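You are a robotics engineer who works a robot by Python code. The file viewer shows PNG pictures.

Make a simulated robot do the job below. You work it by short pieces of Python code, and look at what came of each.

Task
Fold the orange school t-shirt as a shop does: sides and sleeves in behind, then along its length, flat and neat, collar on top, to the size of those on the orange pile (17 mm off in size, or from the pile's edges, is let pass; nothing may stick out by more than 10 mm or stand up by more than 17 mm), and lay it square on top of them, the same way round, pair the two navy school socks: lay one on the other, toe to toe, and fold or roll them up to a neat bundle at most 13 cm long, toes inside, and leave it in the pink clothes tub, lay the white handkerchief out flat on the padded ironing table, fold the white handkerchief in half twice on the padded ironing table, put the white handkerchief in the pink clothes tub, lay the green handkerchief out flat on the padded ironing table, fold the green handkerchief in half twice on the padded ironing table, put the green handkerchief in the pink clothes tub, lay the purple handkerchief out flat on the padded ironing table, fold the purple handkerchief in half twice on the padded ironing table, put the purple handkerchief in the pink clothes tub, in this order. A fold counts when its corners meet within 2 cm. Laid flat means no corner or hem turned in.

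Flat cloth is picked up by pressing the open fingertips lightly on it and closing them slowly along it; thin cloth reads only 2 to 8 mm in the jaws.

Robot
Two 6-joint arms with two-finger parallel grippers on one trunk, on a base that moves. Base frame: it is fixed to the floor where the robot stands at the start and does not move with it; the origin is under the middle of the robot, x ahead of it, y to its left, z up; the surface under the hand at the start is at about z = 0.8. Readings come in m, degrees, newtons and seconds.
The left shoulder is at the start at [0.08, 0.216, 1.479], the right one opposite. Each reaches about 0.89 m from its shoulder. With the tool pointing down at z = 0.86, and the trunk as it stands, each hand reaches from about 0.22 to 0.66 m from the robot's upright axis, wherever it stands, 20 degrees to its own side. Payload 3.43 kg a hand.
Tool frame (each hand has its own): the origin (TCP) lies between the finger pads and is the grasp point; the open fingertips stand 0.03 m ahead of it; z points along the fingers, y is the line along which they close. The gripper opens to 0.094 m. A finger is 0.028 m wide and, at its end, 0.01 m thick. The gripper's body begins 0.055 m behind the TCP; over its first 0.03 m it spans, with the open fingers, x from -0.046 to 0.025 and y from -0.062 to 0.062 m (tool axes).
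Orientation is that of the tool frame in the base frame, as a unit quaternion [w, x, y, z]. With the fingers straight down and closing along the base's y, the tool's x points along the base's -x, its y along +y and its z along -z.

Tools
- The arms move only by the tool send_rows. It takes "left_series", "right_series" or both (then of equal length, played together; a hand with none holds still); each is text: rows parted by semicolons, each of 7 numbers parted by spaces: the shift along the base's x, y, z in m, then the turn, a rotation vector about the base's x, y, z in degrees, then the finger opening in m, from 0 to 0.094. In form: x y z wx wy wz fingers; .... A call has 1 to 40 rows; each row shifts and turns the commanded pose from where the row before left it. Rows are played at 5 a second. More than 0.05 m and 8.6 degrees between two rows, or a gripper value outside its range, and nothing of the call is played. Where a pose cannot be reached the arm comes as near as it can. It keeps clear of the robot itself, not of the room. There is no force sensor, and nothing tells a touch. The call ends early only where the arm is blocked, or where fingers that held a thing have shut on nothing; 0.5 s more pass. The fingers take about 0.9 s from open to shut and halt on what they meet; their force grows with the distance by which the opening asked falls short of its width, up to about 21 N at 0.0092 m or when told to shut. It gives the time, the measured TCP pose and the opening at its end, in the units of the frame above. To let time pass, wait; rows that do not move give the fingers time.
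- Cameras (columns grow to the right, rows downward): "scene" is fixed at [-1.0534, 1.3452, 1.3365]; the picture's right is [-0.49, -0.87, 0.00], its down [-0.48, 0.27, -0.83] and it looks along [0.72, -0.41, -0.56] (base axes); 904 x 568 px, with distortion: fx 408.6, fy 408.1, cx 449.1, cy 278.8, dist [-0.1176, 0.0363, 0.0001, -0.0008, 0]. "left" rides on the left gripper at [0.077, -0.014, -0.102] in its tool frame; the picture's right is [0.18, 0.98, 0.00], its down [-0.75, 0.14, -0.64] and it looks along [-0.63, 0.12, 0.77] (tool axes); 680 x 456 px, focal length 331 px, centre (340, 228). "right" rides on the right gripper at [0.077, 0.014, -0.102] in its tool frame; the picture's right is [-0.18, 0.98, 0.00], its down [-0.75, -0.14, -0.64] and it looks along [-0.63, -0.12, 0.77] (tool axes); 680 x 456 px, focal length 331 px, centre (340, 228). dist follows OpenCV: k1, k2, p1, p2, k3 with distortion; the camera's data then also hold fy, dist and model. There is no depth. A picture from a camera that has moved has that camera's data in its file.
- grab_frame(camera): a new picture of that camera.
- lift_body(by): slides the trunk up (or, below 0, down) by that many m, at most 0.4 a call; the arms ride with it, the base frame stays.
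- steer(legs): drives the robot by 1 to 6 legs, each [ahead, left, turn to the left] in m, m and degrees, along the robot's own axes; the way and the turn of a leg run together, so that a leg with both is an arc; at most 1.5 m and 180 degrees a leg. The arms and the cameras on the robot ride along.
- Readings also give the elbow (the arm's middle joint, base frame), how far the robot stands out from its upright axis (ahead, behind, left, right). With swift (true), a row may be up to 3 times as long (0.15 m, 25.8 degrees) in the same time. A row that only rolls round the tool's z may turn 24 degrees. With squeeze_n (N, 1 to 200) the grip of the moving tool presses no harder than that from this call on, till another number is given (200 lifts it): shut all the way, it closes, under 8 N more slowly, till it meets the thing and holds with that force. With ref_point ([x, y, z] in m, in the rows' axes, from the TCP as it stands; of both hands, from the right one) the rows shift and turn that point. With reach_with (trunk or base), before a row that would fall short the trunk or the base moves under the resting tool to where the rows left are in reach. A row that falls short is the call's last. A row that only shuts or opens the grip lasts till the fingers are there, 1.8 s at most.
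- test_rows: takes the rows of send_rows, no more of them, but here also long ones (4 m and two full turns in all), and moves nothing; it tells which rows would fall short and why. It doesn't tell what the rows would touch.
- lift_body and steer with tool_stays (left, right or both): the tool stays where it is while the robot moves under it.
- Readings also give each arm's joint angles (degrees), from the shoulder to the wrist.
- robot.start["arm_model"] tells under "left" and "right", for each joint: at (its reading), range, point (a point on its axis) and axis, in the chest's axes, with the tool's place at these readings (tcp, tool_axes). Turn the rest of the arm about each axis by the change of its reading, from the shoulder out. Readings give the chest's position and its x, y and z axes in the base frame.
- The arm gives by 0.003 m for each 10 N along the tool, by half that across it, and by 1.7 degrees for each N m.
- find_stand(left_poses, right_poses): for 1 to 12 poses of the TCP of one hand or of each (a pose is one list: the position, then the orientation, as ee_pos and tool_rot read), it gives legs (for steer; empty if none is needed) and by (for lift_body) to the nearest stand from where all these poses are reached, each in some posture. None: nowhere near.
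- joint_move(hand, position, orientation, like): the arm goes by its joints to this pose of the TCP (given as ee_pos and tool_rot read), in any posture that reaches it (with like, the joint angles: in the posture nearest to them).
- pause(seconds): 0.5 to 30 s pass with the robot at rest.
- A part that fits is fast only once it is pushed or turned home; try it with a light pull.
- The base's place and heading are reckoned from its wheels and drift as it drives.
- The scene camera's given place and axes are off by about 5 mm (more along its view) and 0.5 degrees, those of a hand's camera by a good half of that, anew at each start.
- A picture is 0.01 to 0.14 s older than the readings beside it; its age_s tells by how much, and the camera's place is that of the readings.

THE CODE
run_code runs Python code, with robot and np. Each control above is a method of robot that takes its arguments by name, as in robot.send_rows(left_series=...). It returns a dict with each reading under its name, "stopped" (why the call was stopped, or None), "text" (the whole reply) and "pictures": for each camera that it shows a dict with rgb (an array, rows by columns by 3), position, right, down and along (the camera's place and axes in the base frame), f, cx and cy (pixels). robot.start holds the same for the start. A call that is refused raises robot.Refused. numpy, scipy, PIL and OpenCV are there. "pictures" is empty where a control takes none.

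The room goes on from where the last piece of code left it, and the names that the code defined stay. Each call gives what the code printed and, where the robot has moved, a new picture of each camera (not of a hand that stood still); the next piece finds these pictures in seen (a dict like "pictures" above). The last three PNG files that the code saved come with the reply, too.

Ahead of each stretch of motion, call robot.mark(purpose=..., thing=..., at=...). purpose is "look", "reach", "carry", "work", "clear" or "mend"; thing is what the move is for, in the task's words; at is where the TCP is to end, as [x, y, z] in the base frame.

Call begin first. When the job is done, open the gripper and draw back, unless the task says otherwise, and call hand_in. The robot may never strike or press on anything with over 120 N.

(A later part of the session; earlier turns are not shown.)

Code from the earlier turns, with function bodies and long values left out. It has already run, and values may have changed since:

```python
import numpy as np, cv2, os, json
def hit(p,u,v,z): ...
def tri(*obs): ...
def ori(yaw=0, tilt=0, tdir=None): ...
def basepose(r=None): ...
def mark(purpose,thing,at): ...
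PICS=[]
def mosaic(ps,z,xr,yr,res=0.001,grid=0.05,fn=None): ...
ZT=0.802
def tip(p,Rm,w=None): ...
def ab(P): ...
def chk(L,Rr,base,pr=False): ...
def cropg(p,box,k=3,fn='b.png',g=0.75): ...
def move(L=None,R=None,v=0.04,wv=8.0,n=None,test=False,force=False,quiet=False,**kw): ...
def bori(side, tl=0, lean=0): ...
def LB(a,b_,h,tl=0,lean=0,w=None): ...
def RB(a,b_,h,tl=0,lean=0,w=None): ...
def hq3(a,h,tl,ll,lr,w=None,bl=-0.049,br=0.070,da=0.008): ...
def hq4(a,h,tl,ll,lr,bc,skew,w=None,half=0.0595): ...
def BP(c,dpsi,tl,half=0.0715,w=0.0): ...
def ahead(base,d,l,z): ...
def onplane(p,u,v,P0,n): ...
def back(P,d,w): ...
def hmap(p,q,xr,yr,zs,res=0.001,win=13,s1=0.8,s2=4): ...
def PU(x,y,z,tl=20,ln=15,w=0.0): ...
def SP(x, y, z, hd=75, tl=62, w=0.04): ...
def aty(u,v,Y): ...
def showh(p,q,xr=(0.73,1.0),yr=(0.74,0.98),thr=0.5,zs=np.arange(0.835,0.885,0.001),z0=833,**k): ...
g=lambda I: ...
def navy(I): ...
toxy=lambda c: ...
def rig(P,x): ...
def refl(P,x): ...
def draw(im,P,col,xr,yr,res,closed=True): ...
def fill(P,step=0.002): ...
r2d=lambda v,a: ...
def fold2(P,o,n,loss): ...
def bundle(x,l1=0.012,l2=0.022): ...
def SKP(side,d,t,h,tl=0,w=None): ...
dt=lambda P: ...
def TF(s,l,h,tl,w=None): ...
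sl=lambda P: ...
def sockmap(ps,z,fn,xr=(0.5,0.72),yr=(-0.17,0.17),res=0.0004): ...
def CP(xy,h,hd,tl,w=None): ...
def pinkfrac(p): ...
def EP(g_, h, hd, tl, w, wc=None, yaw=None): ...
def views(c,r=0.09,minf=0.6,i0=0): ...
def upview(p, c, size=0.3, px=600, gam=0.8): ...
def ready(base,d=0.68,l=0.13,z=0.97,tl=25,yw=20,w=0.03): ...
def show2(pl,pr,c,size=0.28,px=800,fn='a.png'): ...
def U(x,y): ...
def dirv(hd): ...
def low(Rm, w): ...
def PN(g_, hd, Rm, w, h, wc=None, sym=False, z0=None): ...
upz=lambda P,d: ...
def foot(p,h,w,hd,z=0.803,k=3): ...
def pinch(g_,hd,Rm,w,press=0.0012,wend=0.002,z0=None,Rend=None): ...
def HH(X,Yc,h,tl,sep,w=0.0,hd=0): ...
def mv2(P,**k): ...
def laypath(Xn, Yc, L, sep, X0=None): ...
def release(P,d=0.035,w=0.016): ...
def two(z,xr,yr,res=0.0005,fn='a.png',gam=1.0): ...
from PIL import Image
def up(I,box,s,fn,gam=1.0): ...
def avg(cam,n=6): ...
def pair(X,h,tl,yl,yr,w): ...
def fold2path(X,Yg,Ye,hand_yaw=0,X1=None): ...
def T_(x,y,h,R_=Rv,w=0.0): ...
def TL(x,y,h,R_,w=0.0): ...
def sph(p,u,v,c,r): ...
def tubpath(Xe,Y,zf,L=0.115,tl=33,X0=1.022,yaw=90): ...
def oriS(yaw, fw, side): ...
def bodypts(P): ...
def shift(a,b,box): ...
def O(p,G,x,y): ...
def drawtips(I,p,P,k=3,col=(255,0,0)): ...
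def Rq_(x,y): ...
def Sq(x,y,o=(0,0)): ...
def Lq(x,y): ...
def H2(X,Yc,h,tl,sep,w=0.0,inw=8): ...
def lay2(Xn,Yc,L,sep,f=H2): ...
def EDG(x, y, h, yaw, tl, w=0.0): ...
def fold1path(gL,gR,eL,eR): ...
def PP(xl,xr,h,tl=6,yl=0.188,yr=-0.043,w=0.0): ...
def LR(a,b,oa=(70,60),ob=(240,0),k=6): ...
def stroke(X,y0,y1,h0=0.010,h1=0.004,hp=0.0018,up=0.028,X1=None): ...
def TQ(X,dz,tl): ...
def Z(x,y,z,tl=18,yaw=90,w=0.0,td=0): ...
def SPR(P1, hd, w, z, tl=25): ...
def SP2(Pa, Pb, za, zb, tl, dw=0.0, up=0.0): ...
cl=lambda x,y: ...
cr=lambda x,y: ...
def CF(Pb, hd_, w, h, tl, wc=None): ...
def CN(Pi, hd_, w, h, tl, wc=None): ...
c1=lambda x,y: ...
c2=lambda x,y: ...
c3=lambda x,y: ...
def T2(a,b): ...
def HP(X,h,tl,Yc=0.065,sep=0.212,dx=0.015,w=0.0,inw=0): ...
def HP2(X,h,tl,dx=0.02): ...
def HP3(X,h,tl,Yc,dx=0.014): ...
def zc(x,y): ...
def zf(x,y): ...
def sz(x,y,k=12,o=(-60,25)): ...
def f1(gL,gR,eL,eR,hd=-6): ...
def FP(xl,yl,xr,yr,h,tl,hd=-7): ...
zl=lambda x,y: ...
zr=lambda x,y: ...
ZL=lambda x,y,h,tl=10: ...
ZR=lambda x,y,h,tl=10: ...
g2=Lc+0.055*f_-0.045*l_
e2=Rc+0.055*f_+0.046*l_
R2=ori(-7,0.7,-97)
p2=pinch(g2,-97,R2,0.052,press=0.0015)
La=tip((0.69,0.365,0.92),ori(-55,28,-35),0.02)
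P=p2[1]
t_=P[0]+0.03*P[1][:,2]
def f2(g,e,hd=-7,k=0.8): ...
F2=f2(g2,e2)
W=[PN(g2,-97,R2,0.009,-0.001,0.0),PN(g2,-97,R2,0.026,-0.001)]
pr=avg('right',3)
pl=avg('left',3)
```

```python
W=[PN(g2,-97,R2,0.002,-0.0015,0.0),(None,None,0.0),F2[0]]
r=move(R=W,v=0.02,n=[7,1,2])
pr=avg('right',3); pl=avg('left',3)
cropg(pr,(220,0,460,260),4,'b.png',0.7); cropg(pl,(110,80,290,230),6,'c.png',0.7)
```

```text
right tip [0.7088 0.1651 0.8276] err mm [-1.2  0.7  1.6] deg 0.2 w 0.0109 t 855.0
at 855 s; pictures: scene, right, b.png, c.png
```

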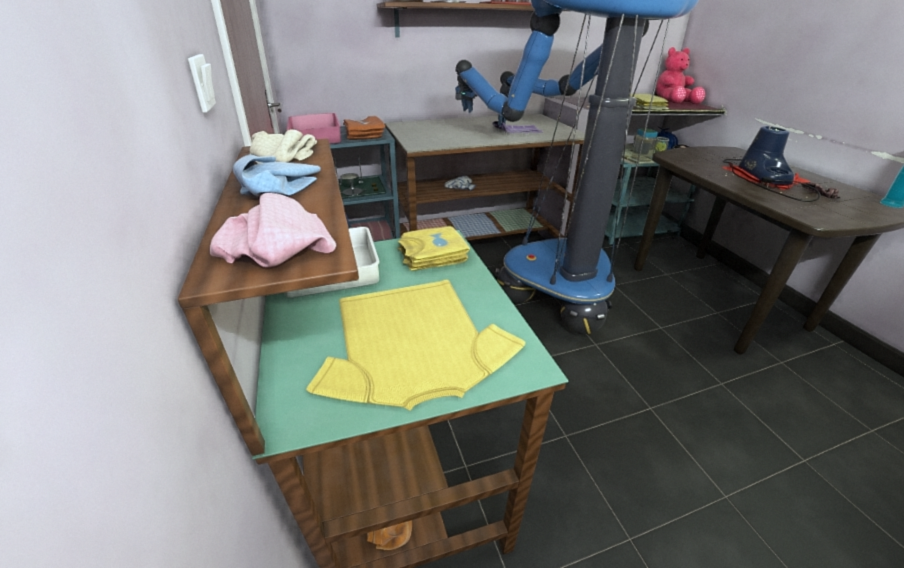

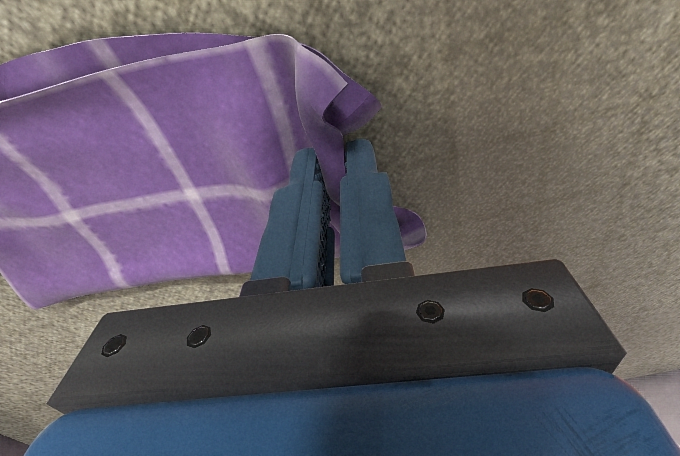

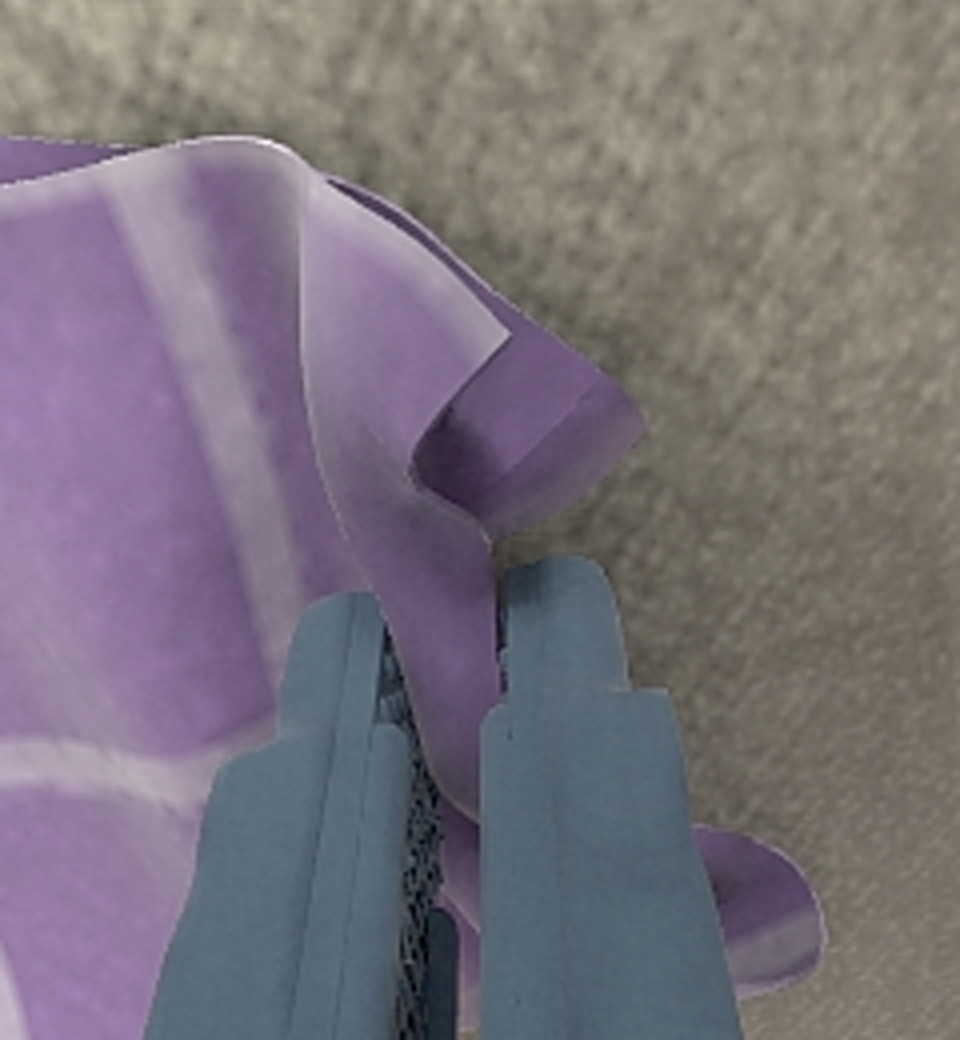

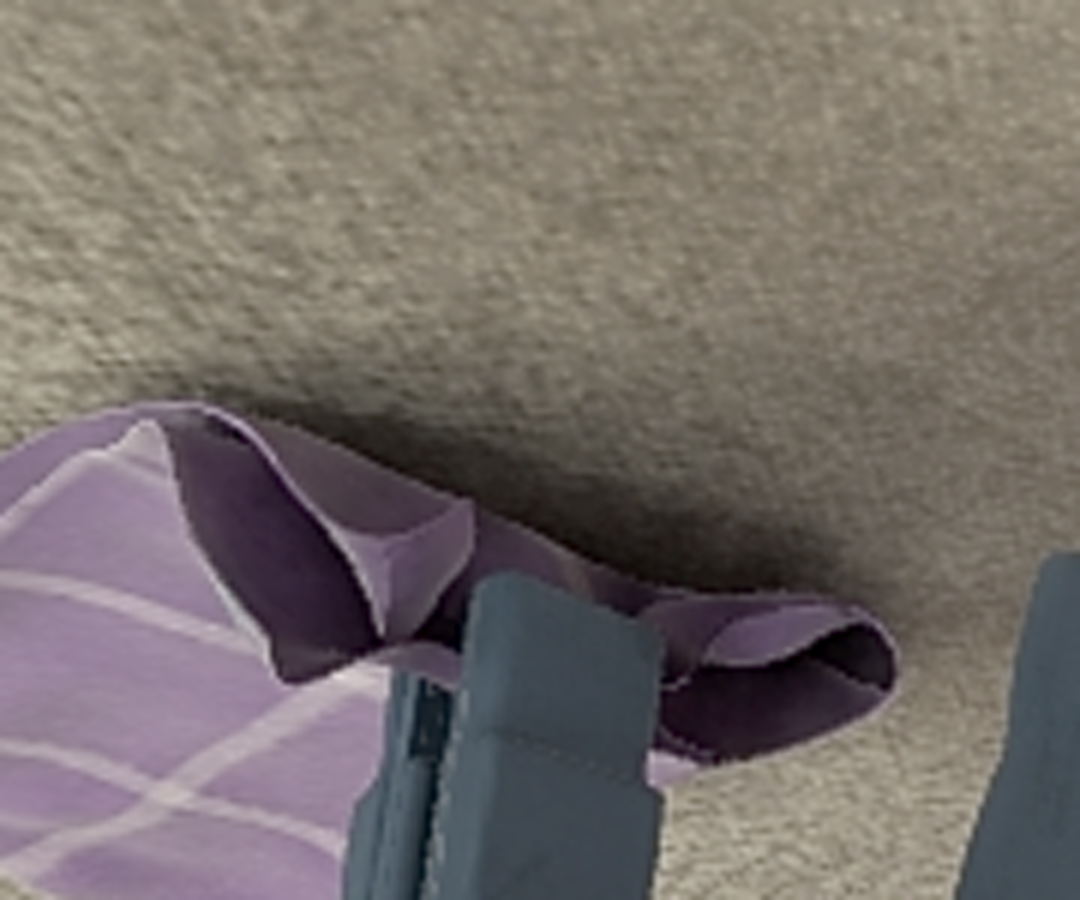

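```python
mark('work','purple handkerchief',(0.684,0.0,0.825))
r=move(R=F2[1:3],v=0.018)
pr=avg('right',3); pl=avg('left',3)
Image.fromarray(np.hstack([pl['rgb'][::-1,::-1],pr['rgb'][::-1,::-1]])).save('a.png')
cropg(pl,(60,100,260,280),5,'c.png',0.7)
```

```text
right tip [0.6974 0.0966 0.8773] err mm [-1.4  0.5  1.7] deg 0.3 w 0.0107 t 856.6
at 857 s; pictures: scene, right, a.png, c.png
```

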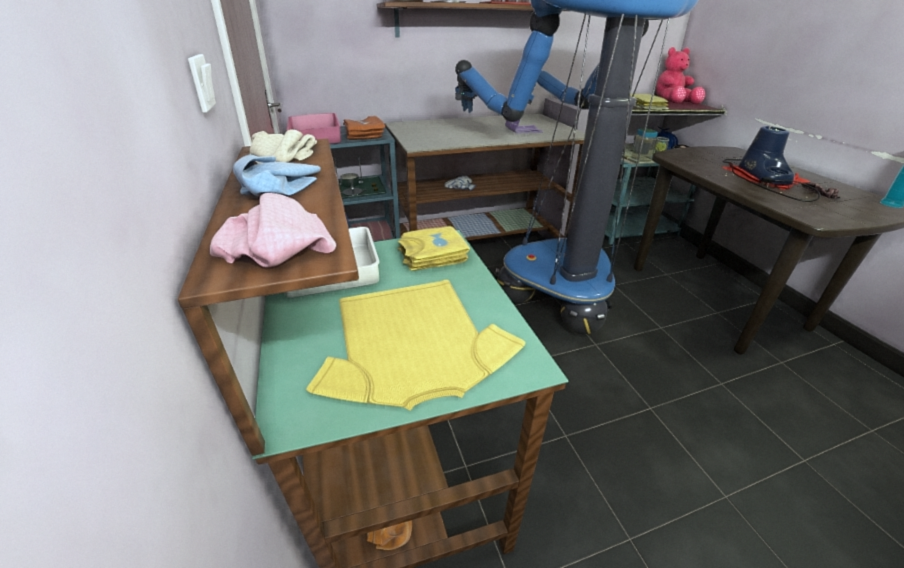

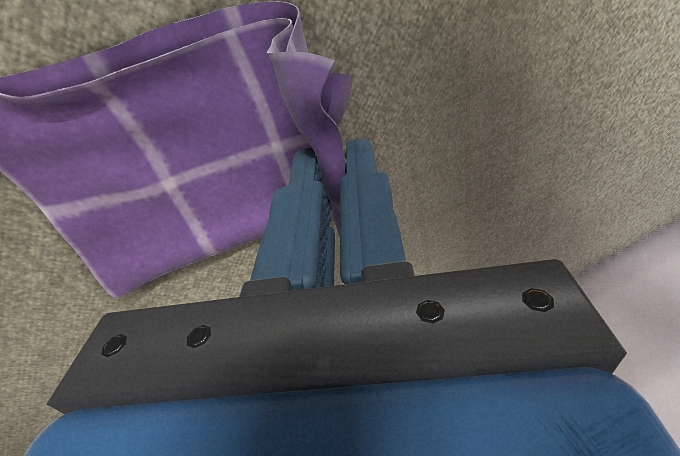

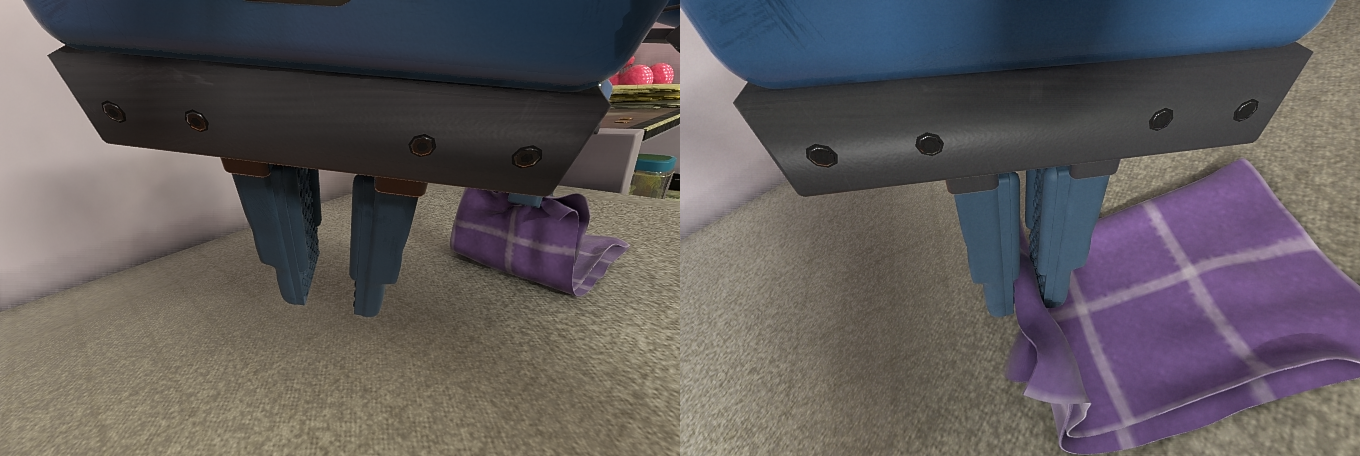

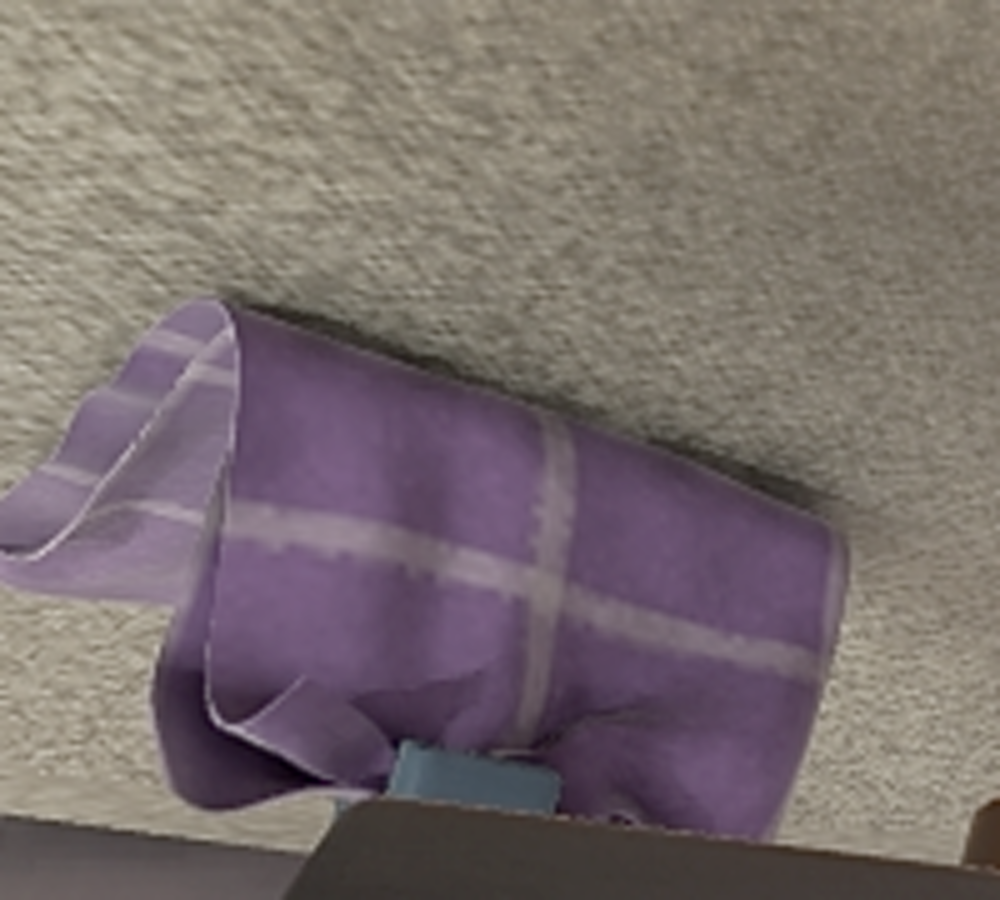

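```python
r=move(R=F2[3:6],v=0.018)
pr=avg('right',3); pl=avg('left',3)
Image.fromarray(np.hstack([pl['rgb'][::-1,::-1],pr['rgb'][::-1,::-1]])).save('a.png')
cropg(pr,(160,0,460,260),4,'b.png',0.7)
```

```text
right tip [0.6833 0.0074 0.8337] err mm [-1.2  0.2  1.3] deg 0.3 w 0.0106 t 859.0
at 859 s; pictures: scene, right, a.png, b.png
```

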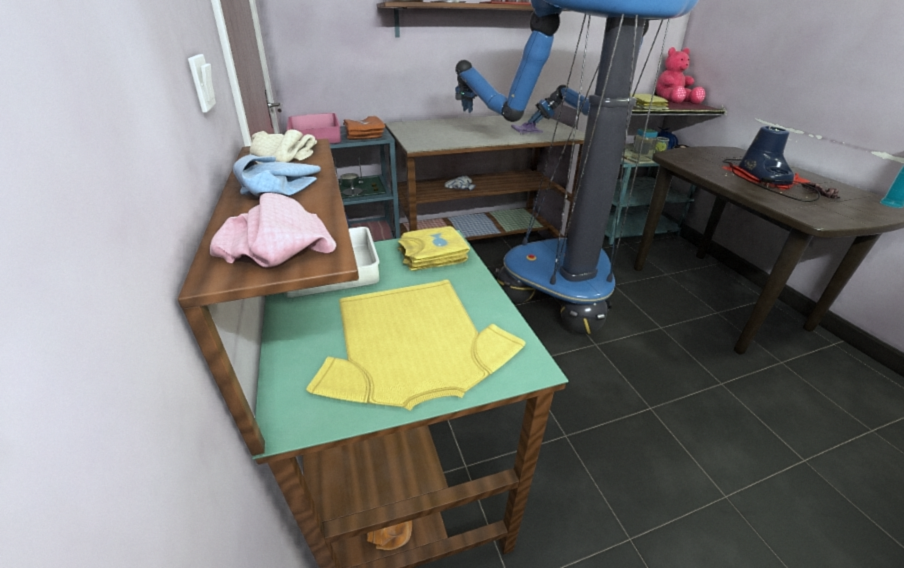

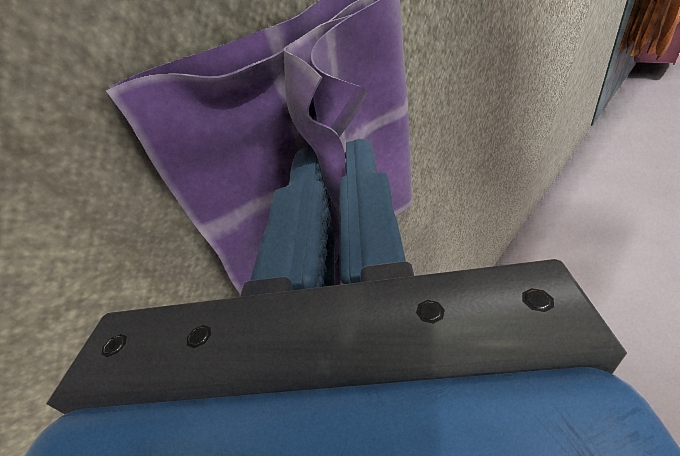

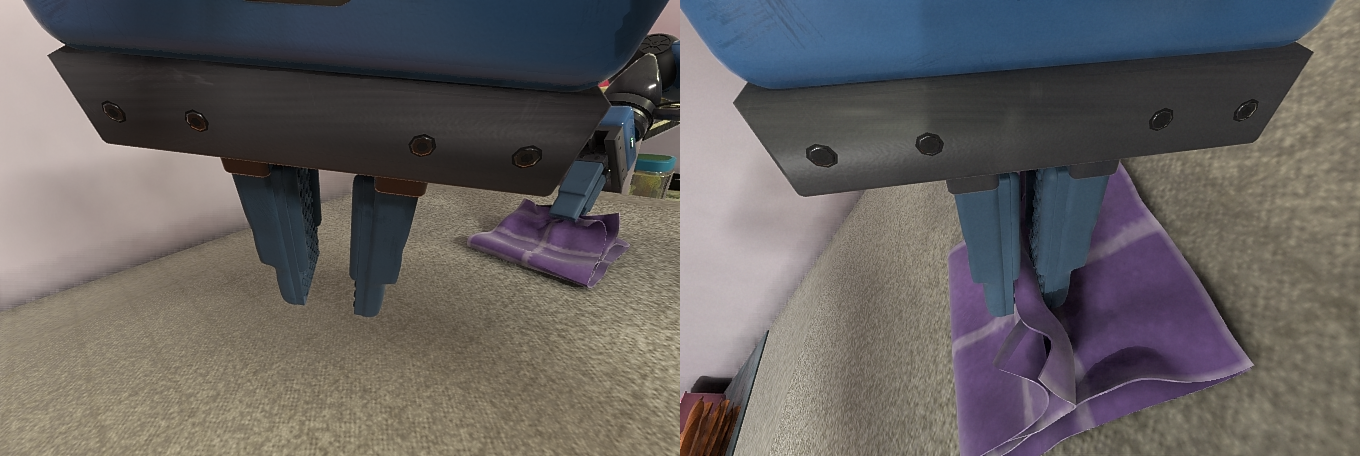

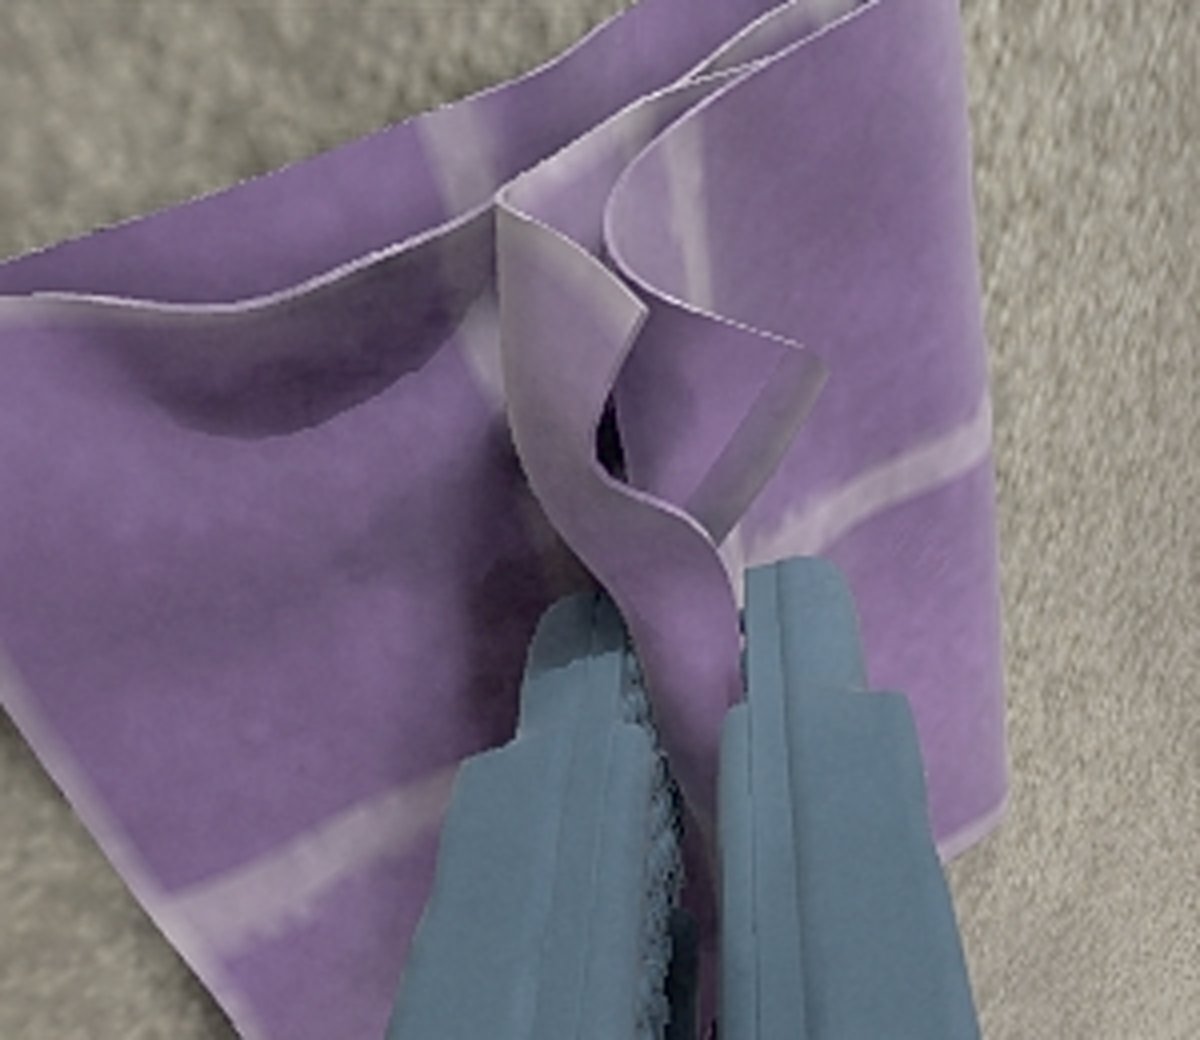

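```python
z4=lambda x,y:(160+x/4,y/4)
for nm,xy,hs in [('A/B',((106-160)*4,91*4),(0.004,)),('B grid',(450,110),(0.002,)),('A grid',(480,330),(0.005,)),('D grid',(615,125),(0.008,0.012)),('C grid',(678,135),(0.010,0.014,0.018)),('C grid in',(700,300),(0.010,0.014)),('D crease',(500,200),(0.016,0.022)),('fold mid',(985,430),(0.008,0.012)),('fold far',(1005,810),(0.008,0.012)),('stripe low',(170,920),(0.004,)),('stripe top',(760,550),(0.012,0.016))]:
    print(nm,[hit(pr,*z4(*xy),ZT+h) for h in hs])
cropg(pl,(40,155,230,265),6,'c.png',0.7)
```

```text
A/B [array([ 0.6183, -0.0476,  0.806 ])]
B grid [array([0.626 , 0.0198, 0.804 ])]
A grid [array([0.6445, 0.0115, 0.807 ])]
D grid [array([0.6334, 0.0351, 0.81  ]), array([0.6322, 0.0318, 0.814 ])]
C grid [array([0.637 , 0.0416, 0.812 ]), array([0.6357, 0.038 , 0.816 ]), array([0.6344, 0.0345, 0.82  ])]
C grid in [array([0.6536, 0.0381, 0.812 ]), array([0.6518, 0.0347, 0.816 ])]
D crease [array([0.6314, 0.0122, 0.818 ]), array([0.6296, 0.0082, 0.824 ])]
fold mid [array([0.6982, 0.0887, 0.81  ]), array([0.6949, 0.0837, 0.814 ])]
fold far [array([0.7705, 0.0783, 0.81  ]), array([0.765 , 0.0737, 0.814 ])]
stripe low [array([ 0.6779, -0.0516,  0.806 ])]
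stripe top [array([0.685 , 0.0346, 0.814 ]), array([0.6821, 0.0312, 0.818 ])]
at 859 s; pictures: c.png
```

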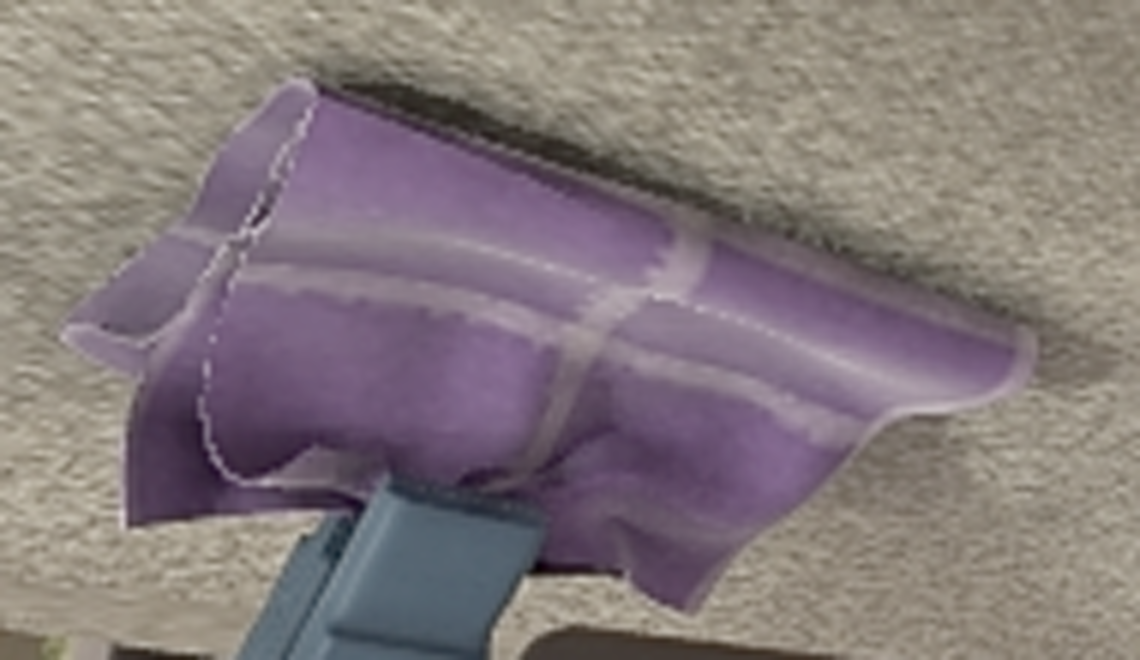

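```python
Pm=tip((0.678,-0.012,ZT+0.026),ori(-7,49,83),0.0)
Pf=tip((0.675,-0.023,ZT+0.020),ori(-7,52,83),0.0)
W=[Pm,Pf,back(Pf,0.003,0.022),back(Pf,0.04,0.026)]
print(chk([La]*4,W,basepose()))
r=move(R=W,v=0.014,n=[2,2,2,3])
pr=avg('right',3); pl=avg('left',3)
Image.fromarray(np.hstack([pl['rgb'][::-1,::-1],pr['rgb'][::-1,::-1]])).save('a.png')
cropg(pr,(200,0,460,240),4,'b.png',0.7); cropg(pl,(30,155,230,265),6,'c.png',0.7)
```

```text
[(0, 0, 327), (0, 0, 327), (0, 0, 327), (0, 0, 327)]
right tip [ 0.6695 -0.0539  0.8481] err mm [-1.7  0.3  1.4] deg 0.4 w 0.0261 t 861.2
at 861 s; pictures: scene, right, a.png, b.png, c.png
```

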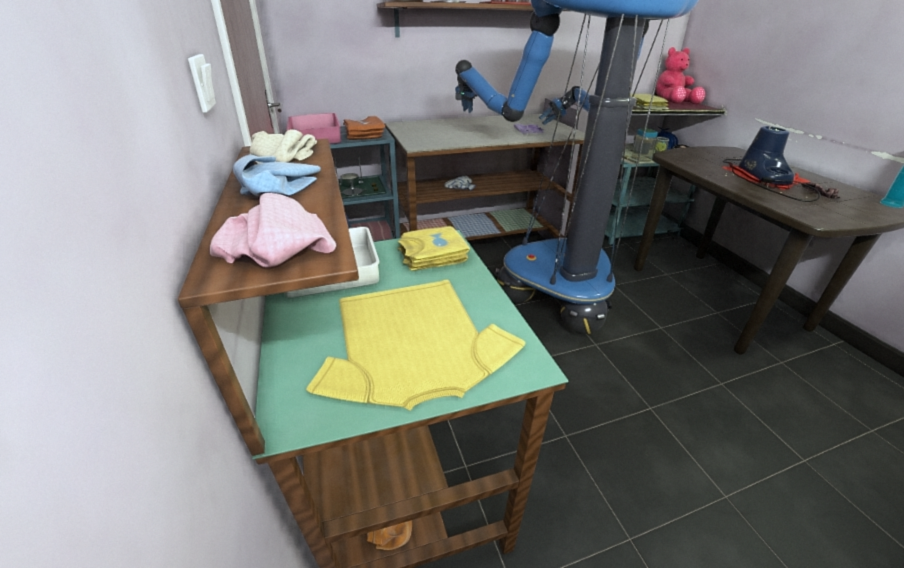

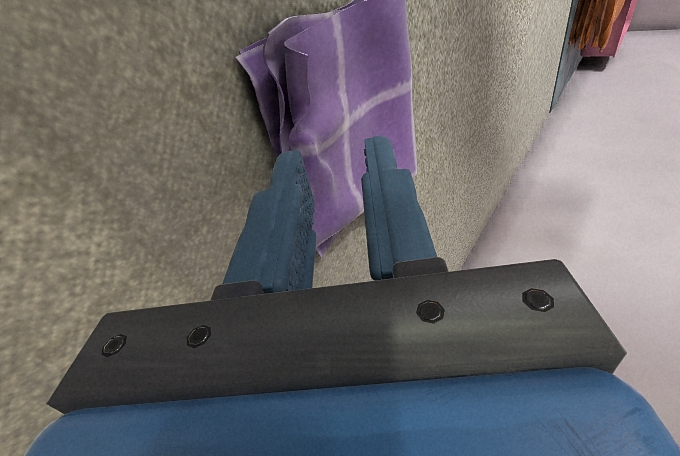

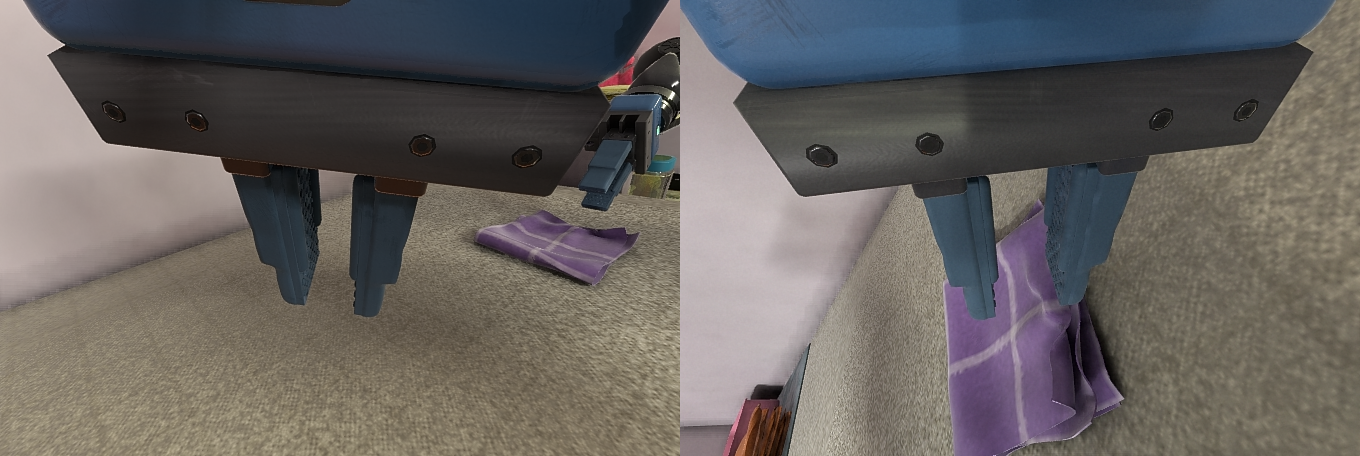

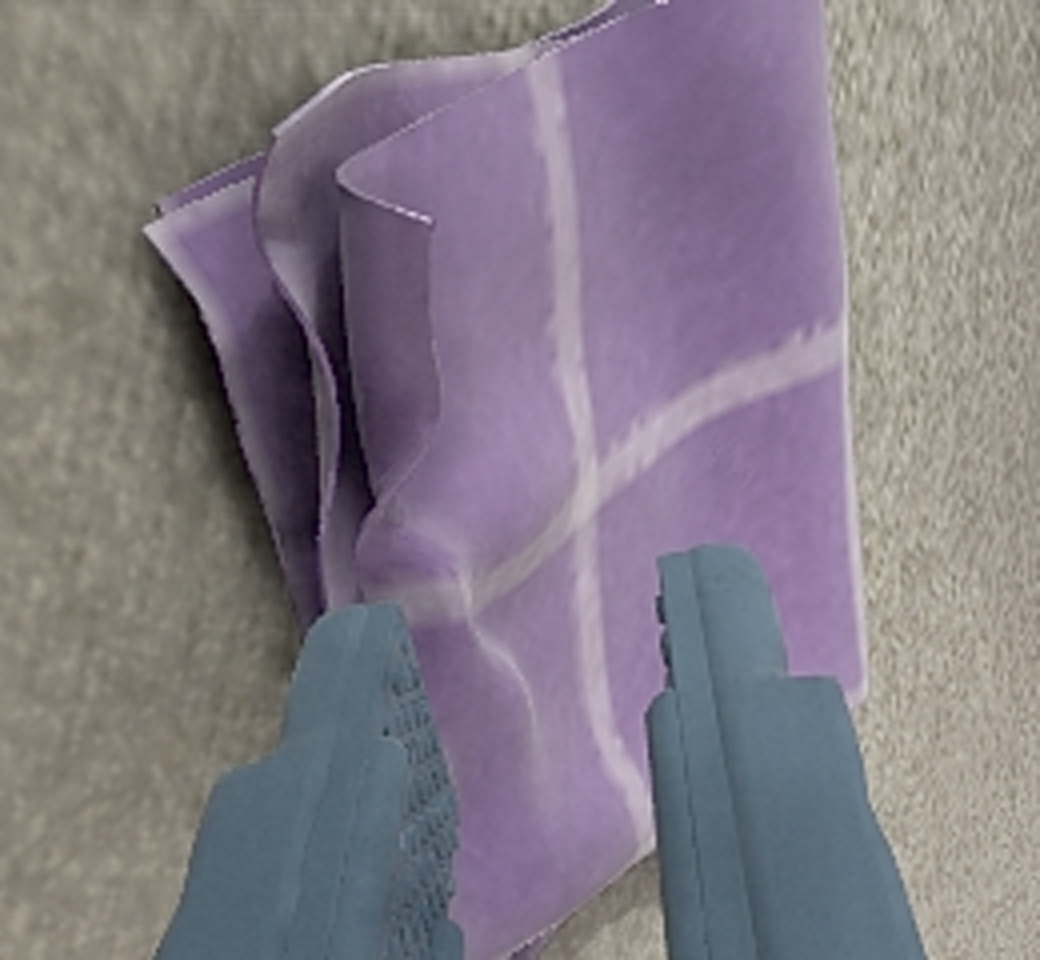

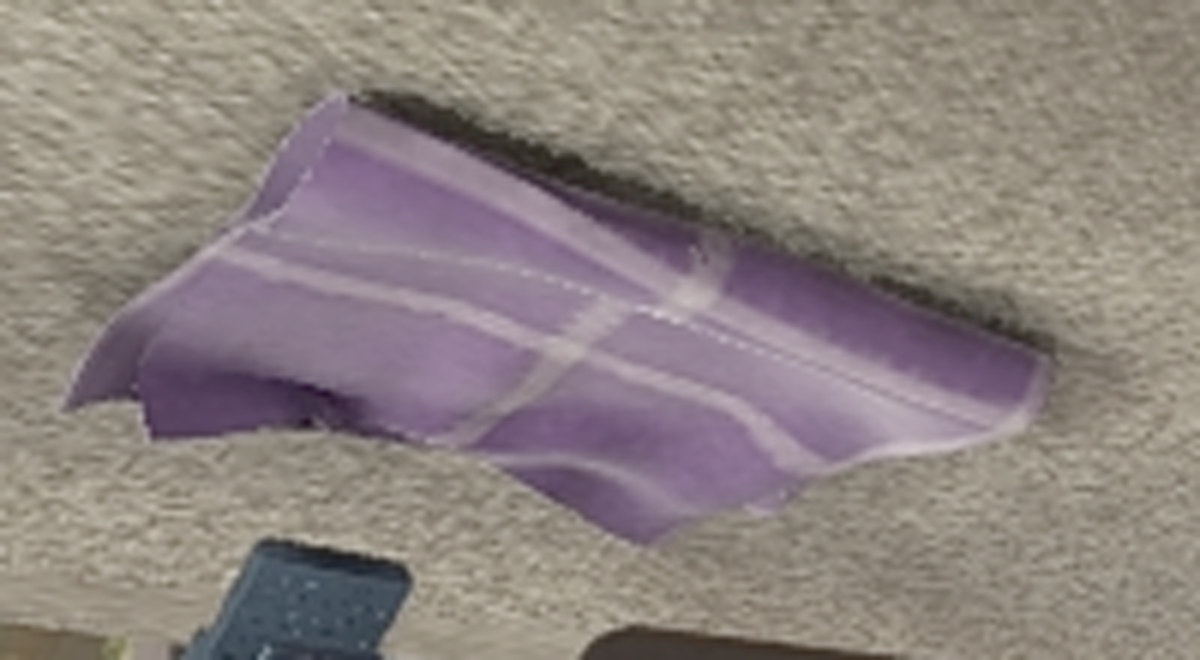

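```python
mark('work','purple handkerchief',(0.636,-0.037,0.805))
R_=ori(-7,4,23)
S=[tip((0.70,-0.02,ZT+0.055),ori(-7,25,75),0.0)]+stroke(0.728,0.0,-0.042,0.012,0.005,0.003,0.03,0.723)+stroke(0.675,0.004,-0.038,0.011,0.005,0.0025,0.032,0.67)+stroke(0.641,0.006,-0.036,0.011,0.005,0.002,0.03,0.636)+[tip((0.66,-0.03,ZT+0.07),ori(-7,8,0),0.0)]
print(chk([La]*len(S),S,basepose()))
r=move(R=S,v=0.025)
pr=avg('right',3); pl=avg('left',3)
Image.fromarray(np.hstack([pl['rgb'][::-1,::-1],pr['rgb'][::-1,::-1]])).save('a.png')
cropg(pr,(240,20,480,220),5,'b.png',0.7); cropg(pl,(30,155,230,265),6,'c.png',0.7)
```

```text
[(0, 0, 326), (0, 0, 275), (0, 0, 281), (0, 0, 320), (0, 0, 322), (0, 0, 315), (0, 0, 257), (0, 0, 266), (0, 0, 305), (0, 0, 308), (0, 0, 299), (0, 0, 251), (0, 0, 260), (0, 0, 300), (0, 0, 302), (0, 0, 294), (0, 0, 283)]
right tip [ 0.6587 -0.0283  0.8741] err mm [-1.2  1.5  2.1] deg 0.4 w 0.0000 t 868.2
at 868 s; pictures: scene, right, a.png, b.png, c.png
```

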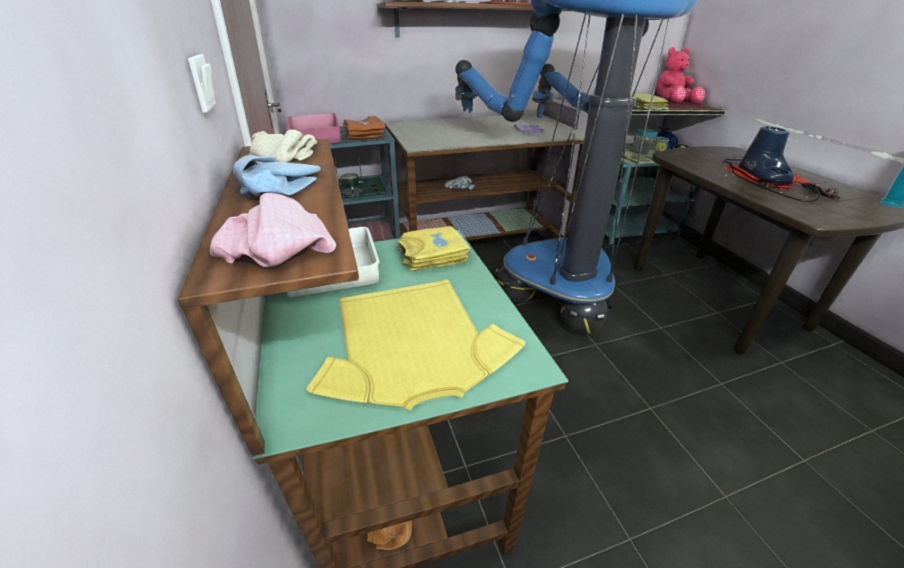

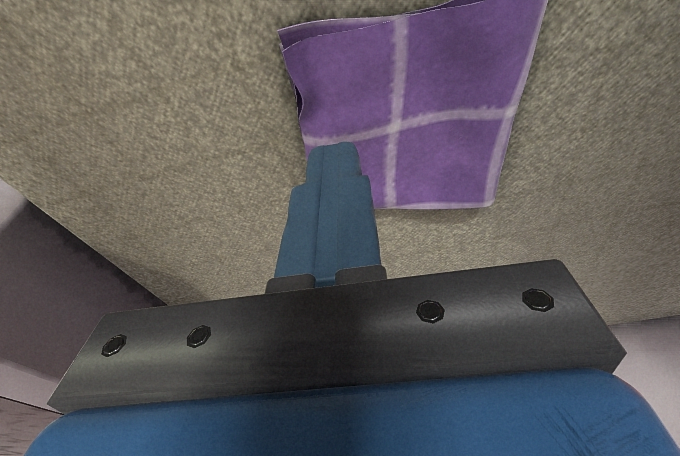

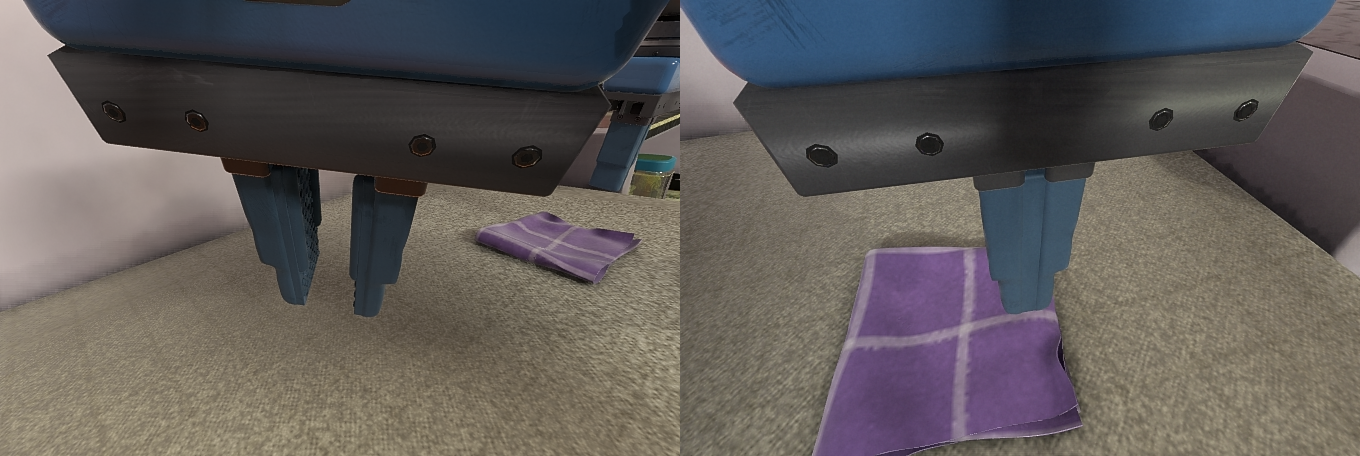

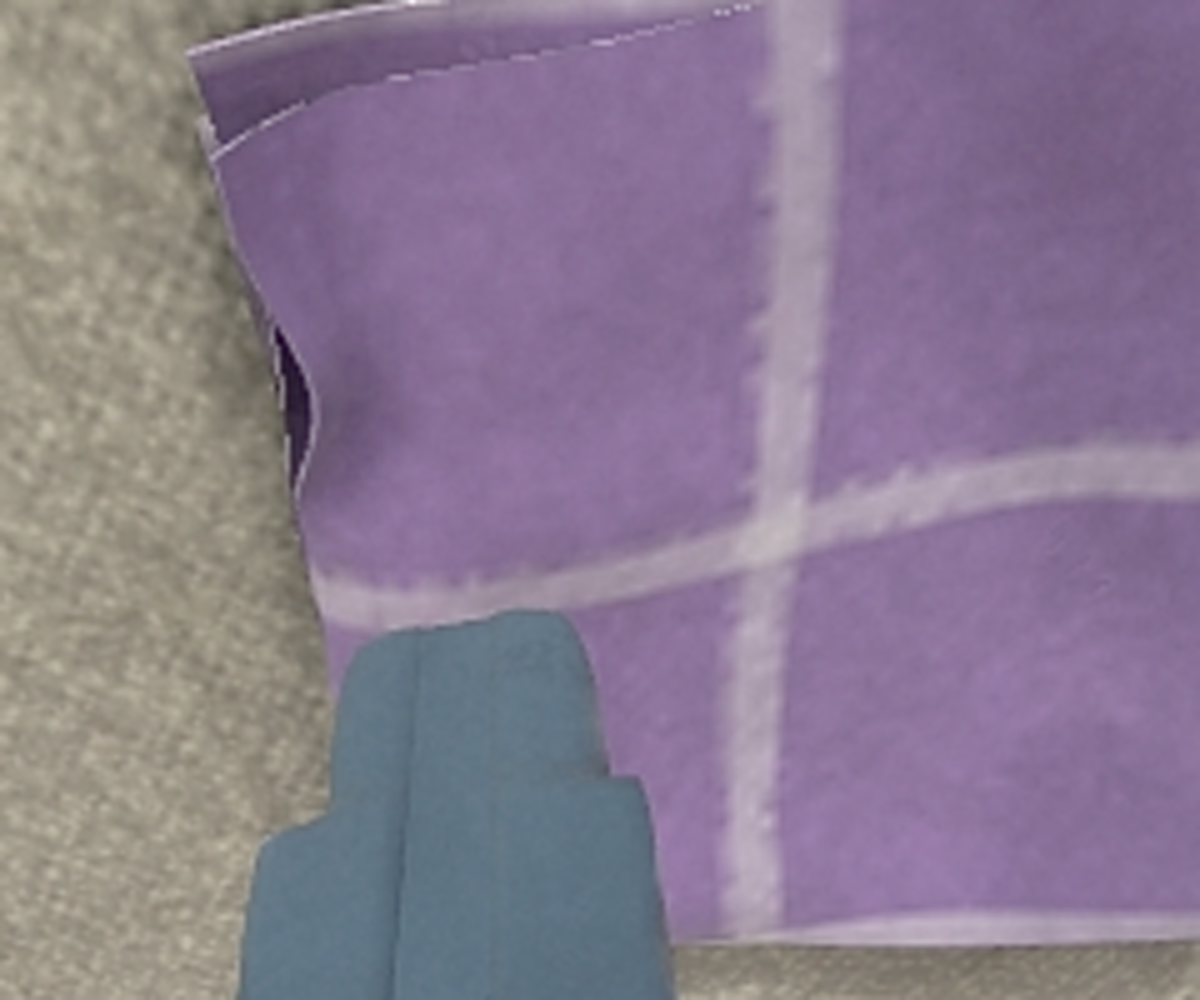

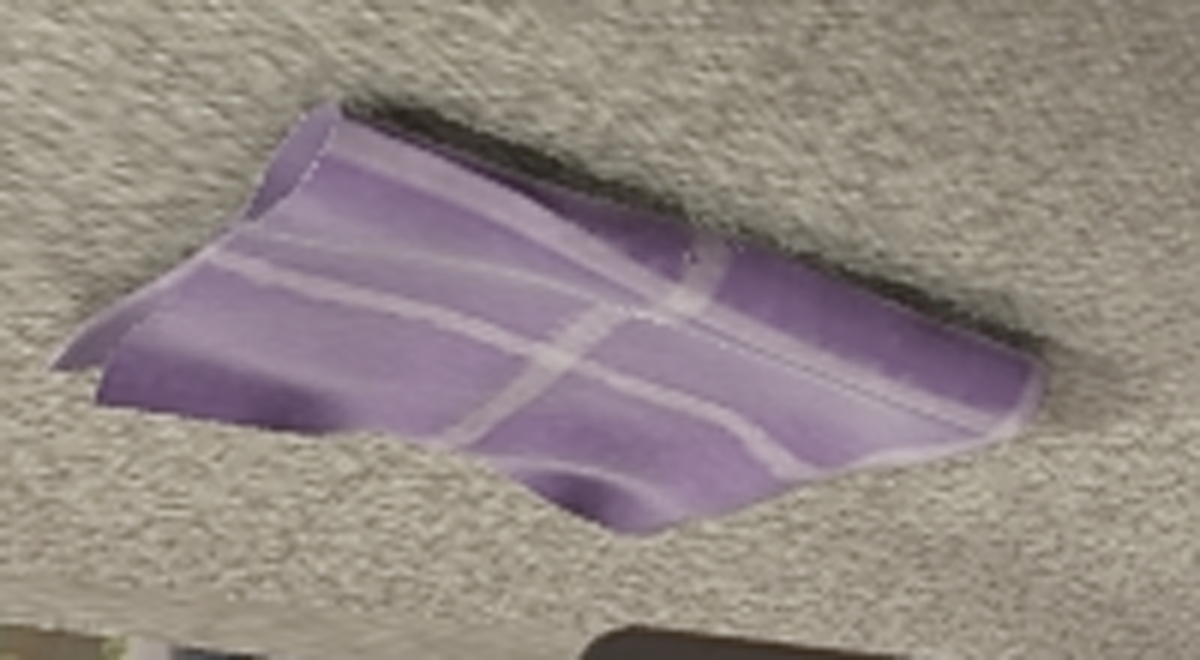

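```python
zr=lambda x,y:(240+x/5,20+y/5); zl=lambda x,y:(30+x/6,155+y/6)
print('D',tri((pr,*zr(188,53)),(pl,*zl(50,370))))
print('C',tri((pr,*zr(213,160)),(pl,*zl(97,404))))
print('A',hit(pr,*zr(200,122),ZT+0.004))
print('far open',tri((pl,*zl(625,535)),(pr,300,205)), hit(pl,*zl(625,535),ZT+0.012))
print('fold far',hit(pr,494,206,ZT+0.008),hit(pl,*zl(1045,365),ZT+0.005),'fold mid',hit(pr,517,110,ZT+0.008),'fold near',hit(pl,*zl(335,103),ZT+0.003),hit(pr,548,2,ZT+0.008))
mosaic([pr],ZT+0.008,(0.58,0.80),(-0.10,0.14),0.0003,fn='a.png')
```

```text
D (array([ 0.6119, -0.0429,  0.8115]), [array([0.5, 1.7]), array([-0.8, -0.3])])
C (array([ 0.6202, -0.0437,  0.8163]), [array([0.5, 1.5]), array([-0.7, -0.3])])
A [ 0.6187 -0.0456  0.806 ]
far open (array([ 0.7238, -0.0778,  0.8116]), [array([-0.4, -0.4]), array([0.2, 1.1])]) [ 0.7231 -0.0727  0.814 ]
fold far [0.777  0.0638 0.81  ] [0.7629 0.0619 0.807 ] fold mid [0.6961 0.075  0.81  ] fold near [0.6314 0.0845 0.805 ] [0.641  0.0851 0.81  ]
at 868 s; pictures: a.png
```

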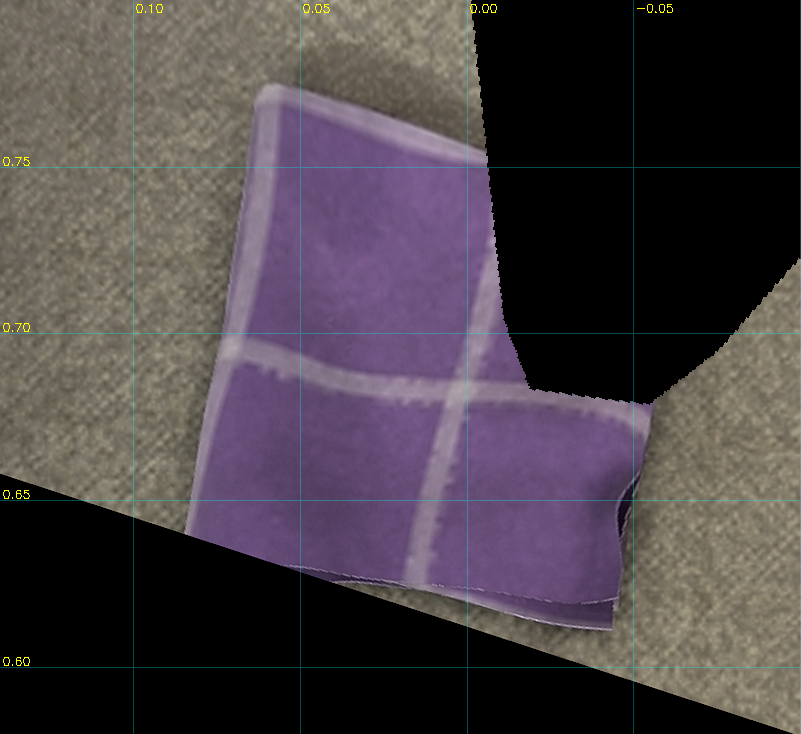

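```python
cands=[p for p in PICS[-16:] if p['name']=='right']
for p in cands: print(p['position'])
pq=[p for p in cands if p['position'][1]<-0.1][-1]
cropg(pq,(280,190,400,280),8,'a.png',0.7)
pl=avg('left',6); cropg(pl,(100,200,190,255),12,'b.png',0.7)
```

```text
[ 0.597  -0.0674  0.9348]
[ 0.5818 -0.139   0.9398]
[ 0.5818 -0.139   0.9398]
[ 0.5818 -0.139   0.9398]
[ 0.5671 -0.0054  0.9936]
[ 0.5671 -0.0054  0.9936]
[ 0.5671 -0.0054  0.9936]
at 868 s; pictures: a.png, b.png
```

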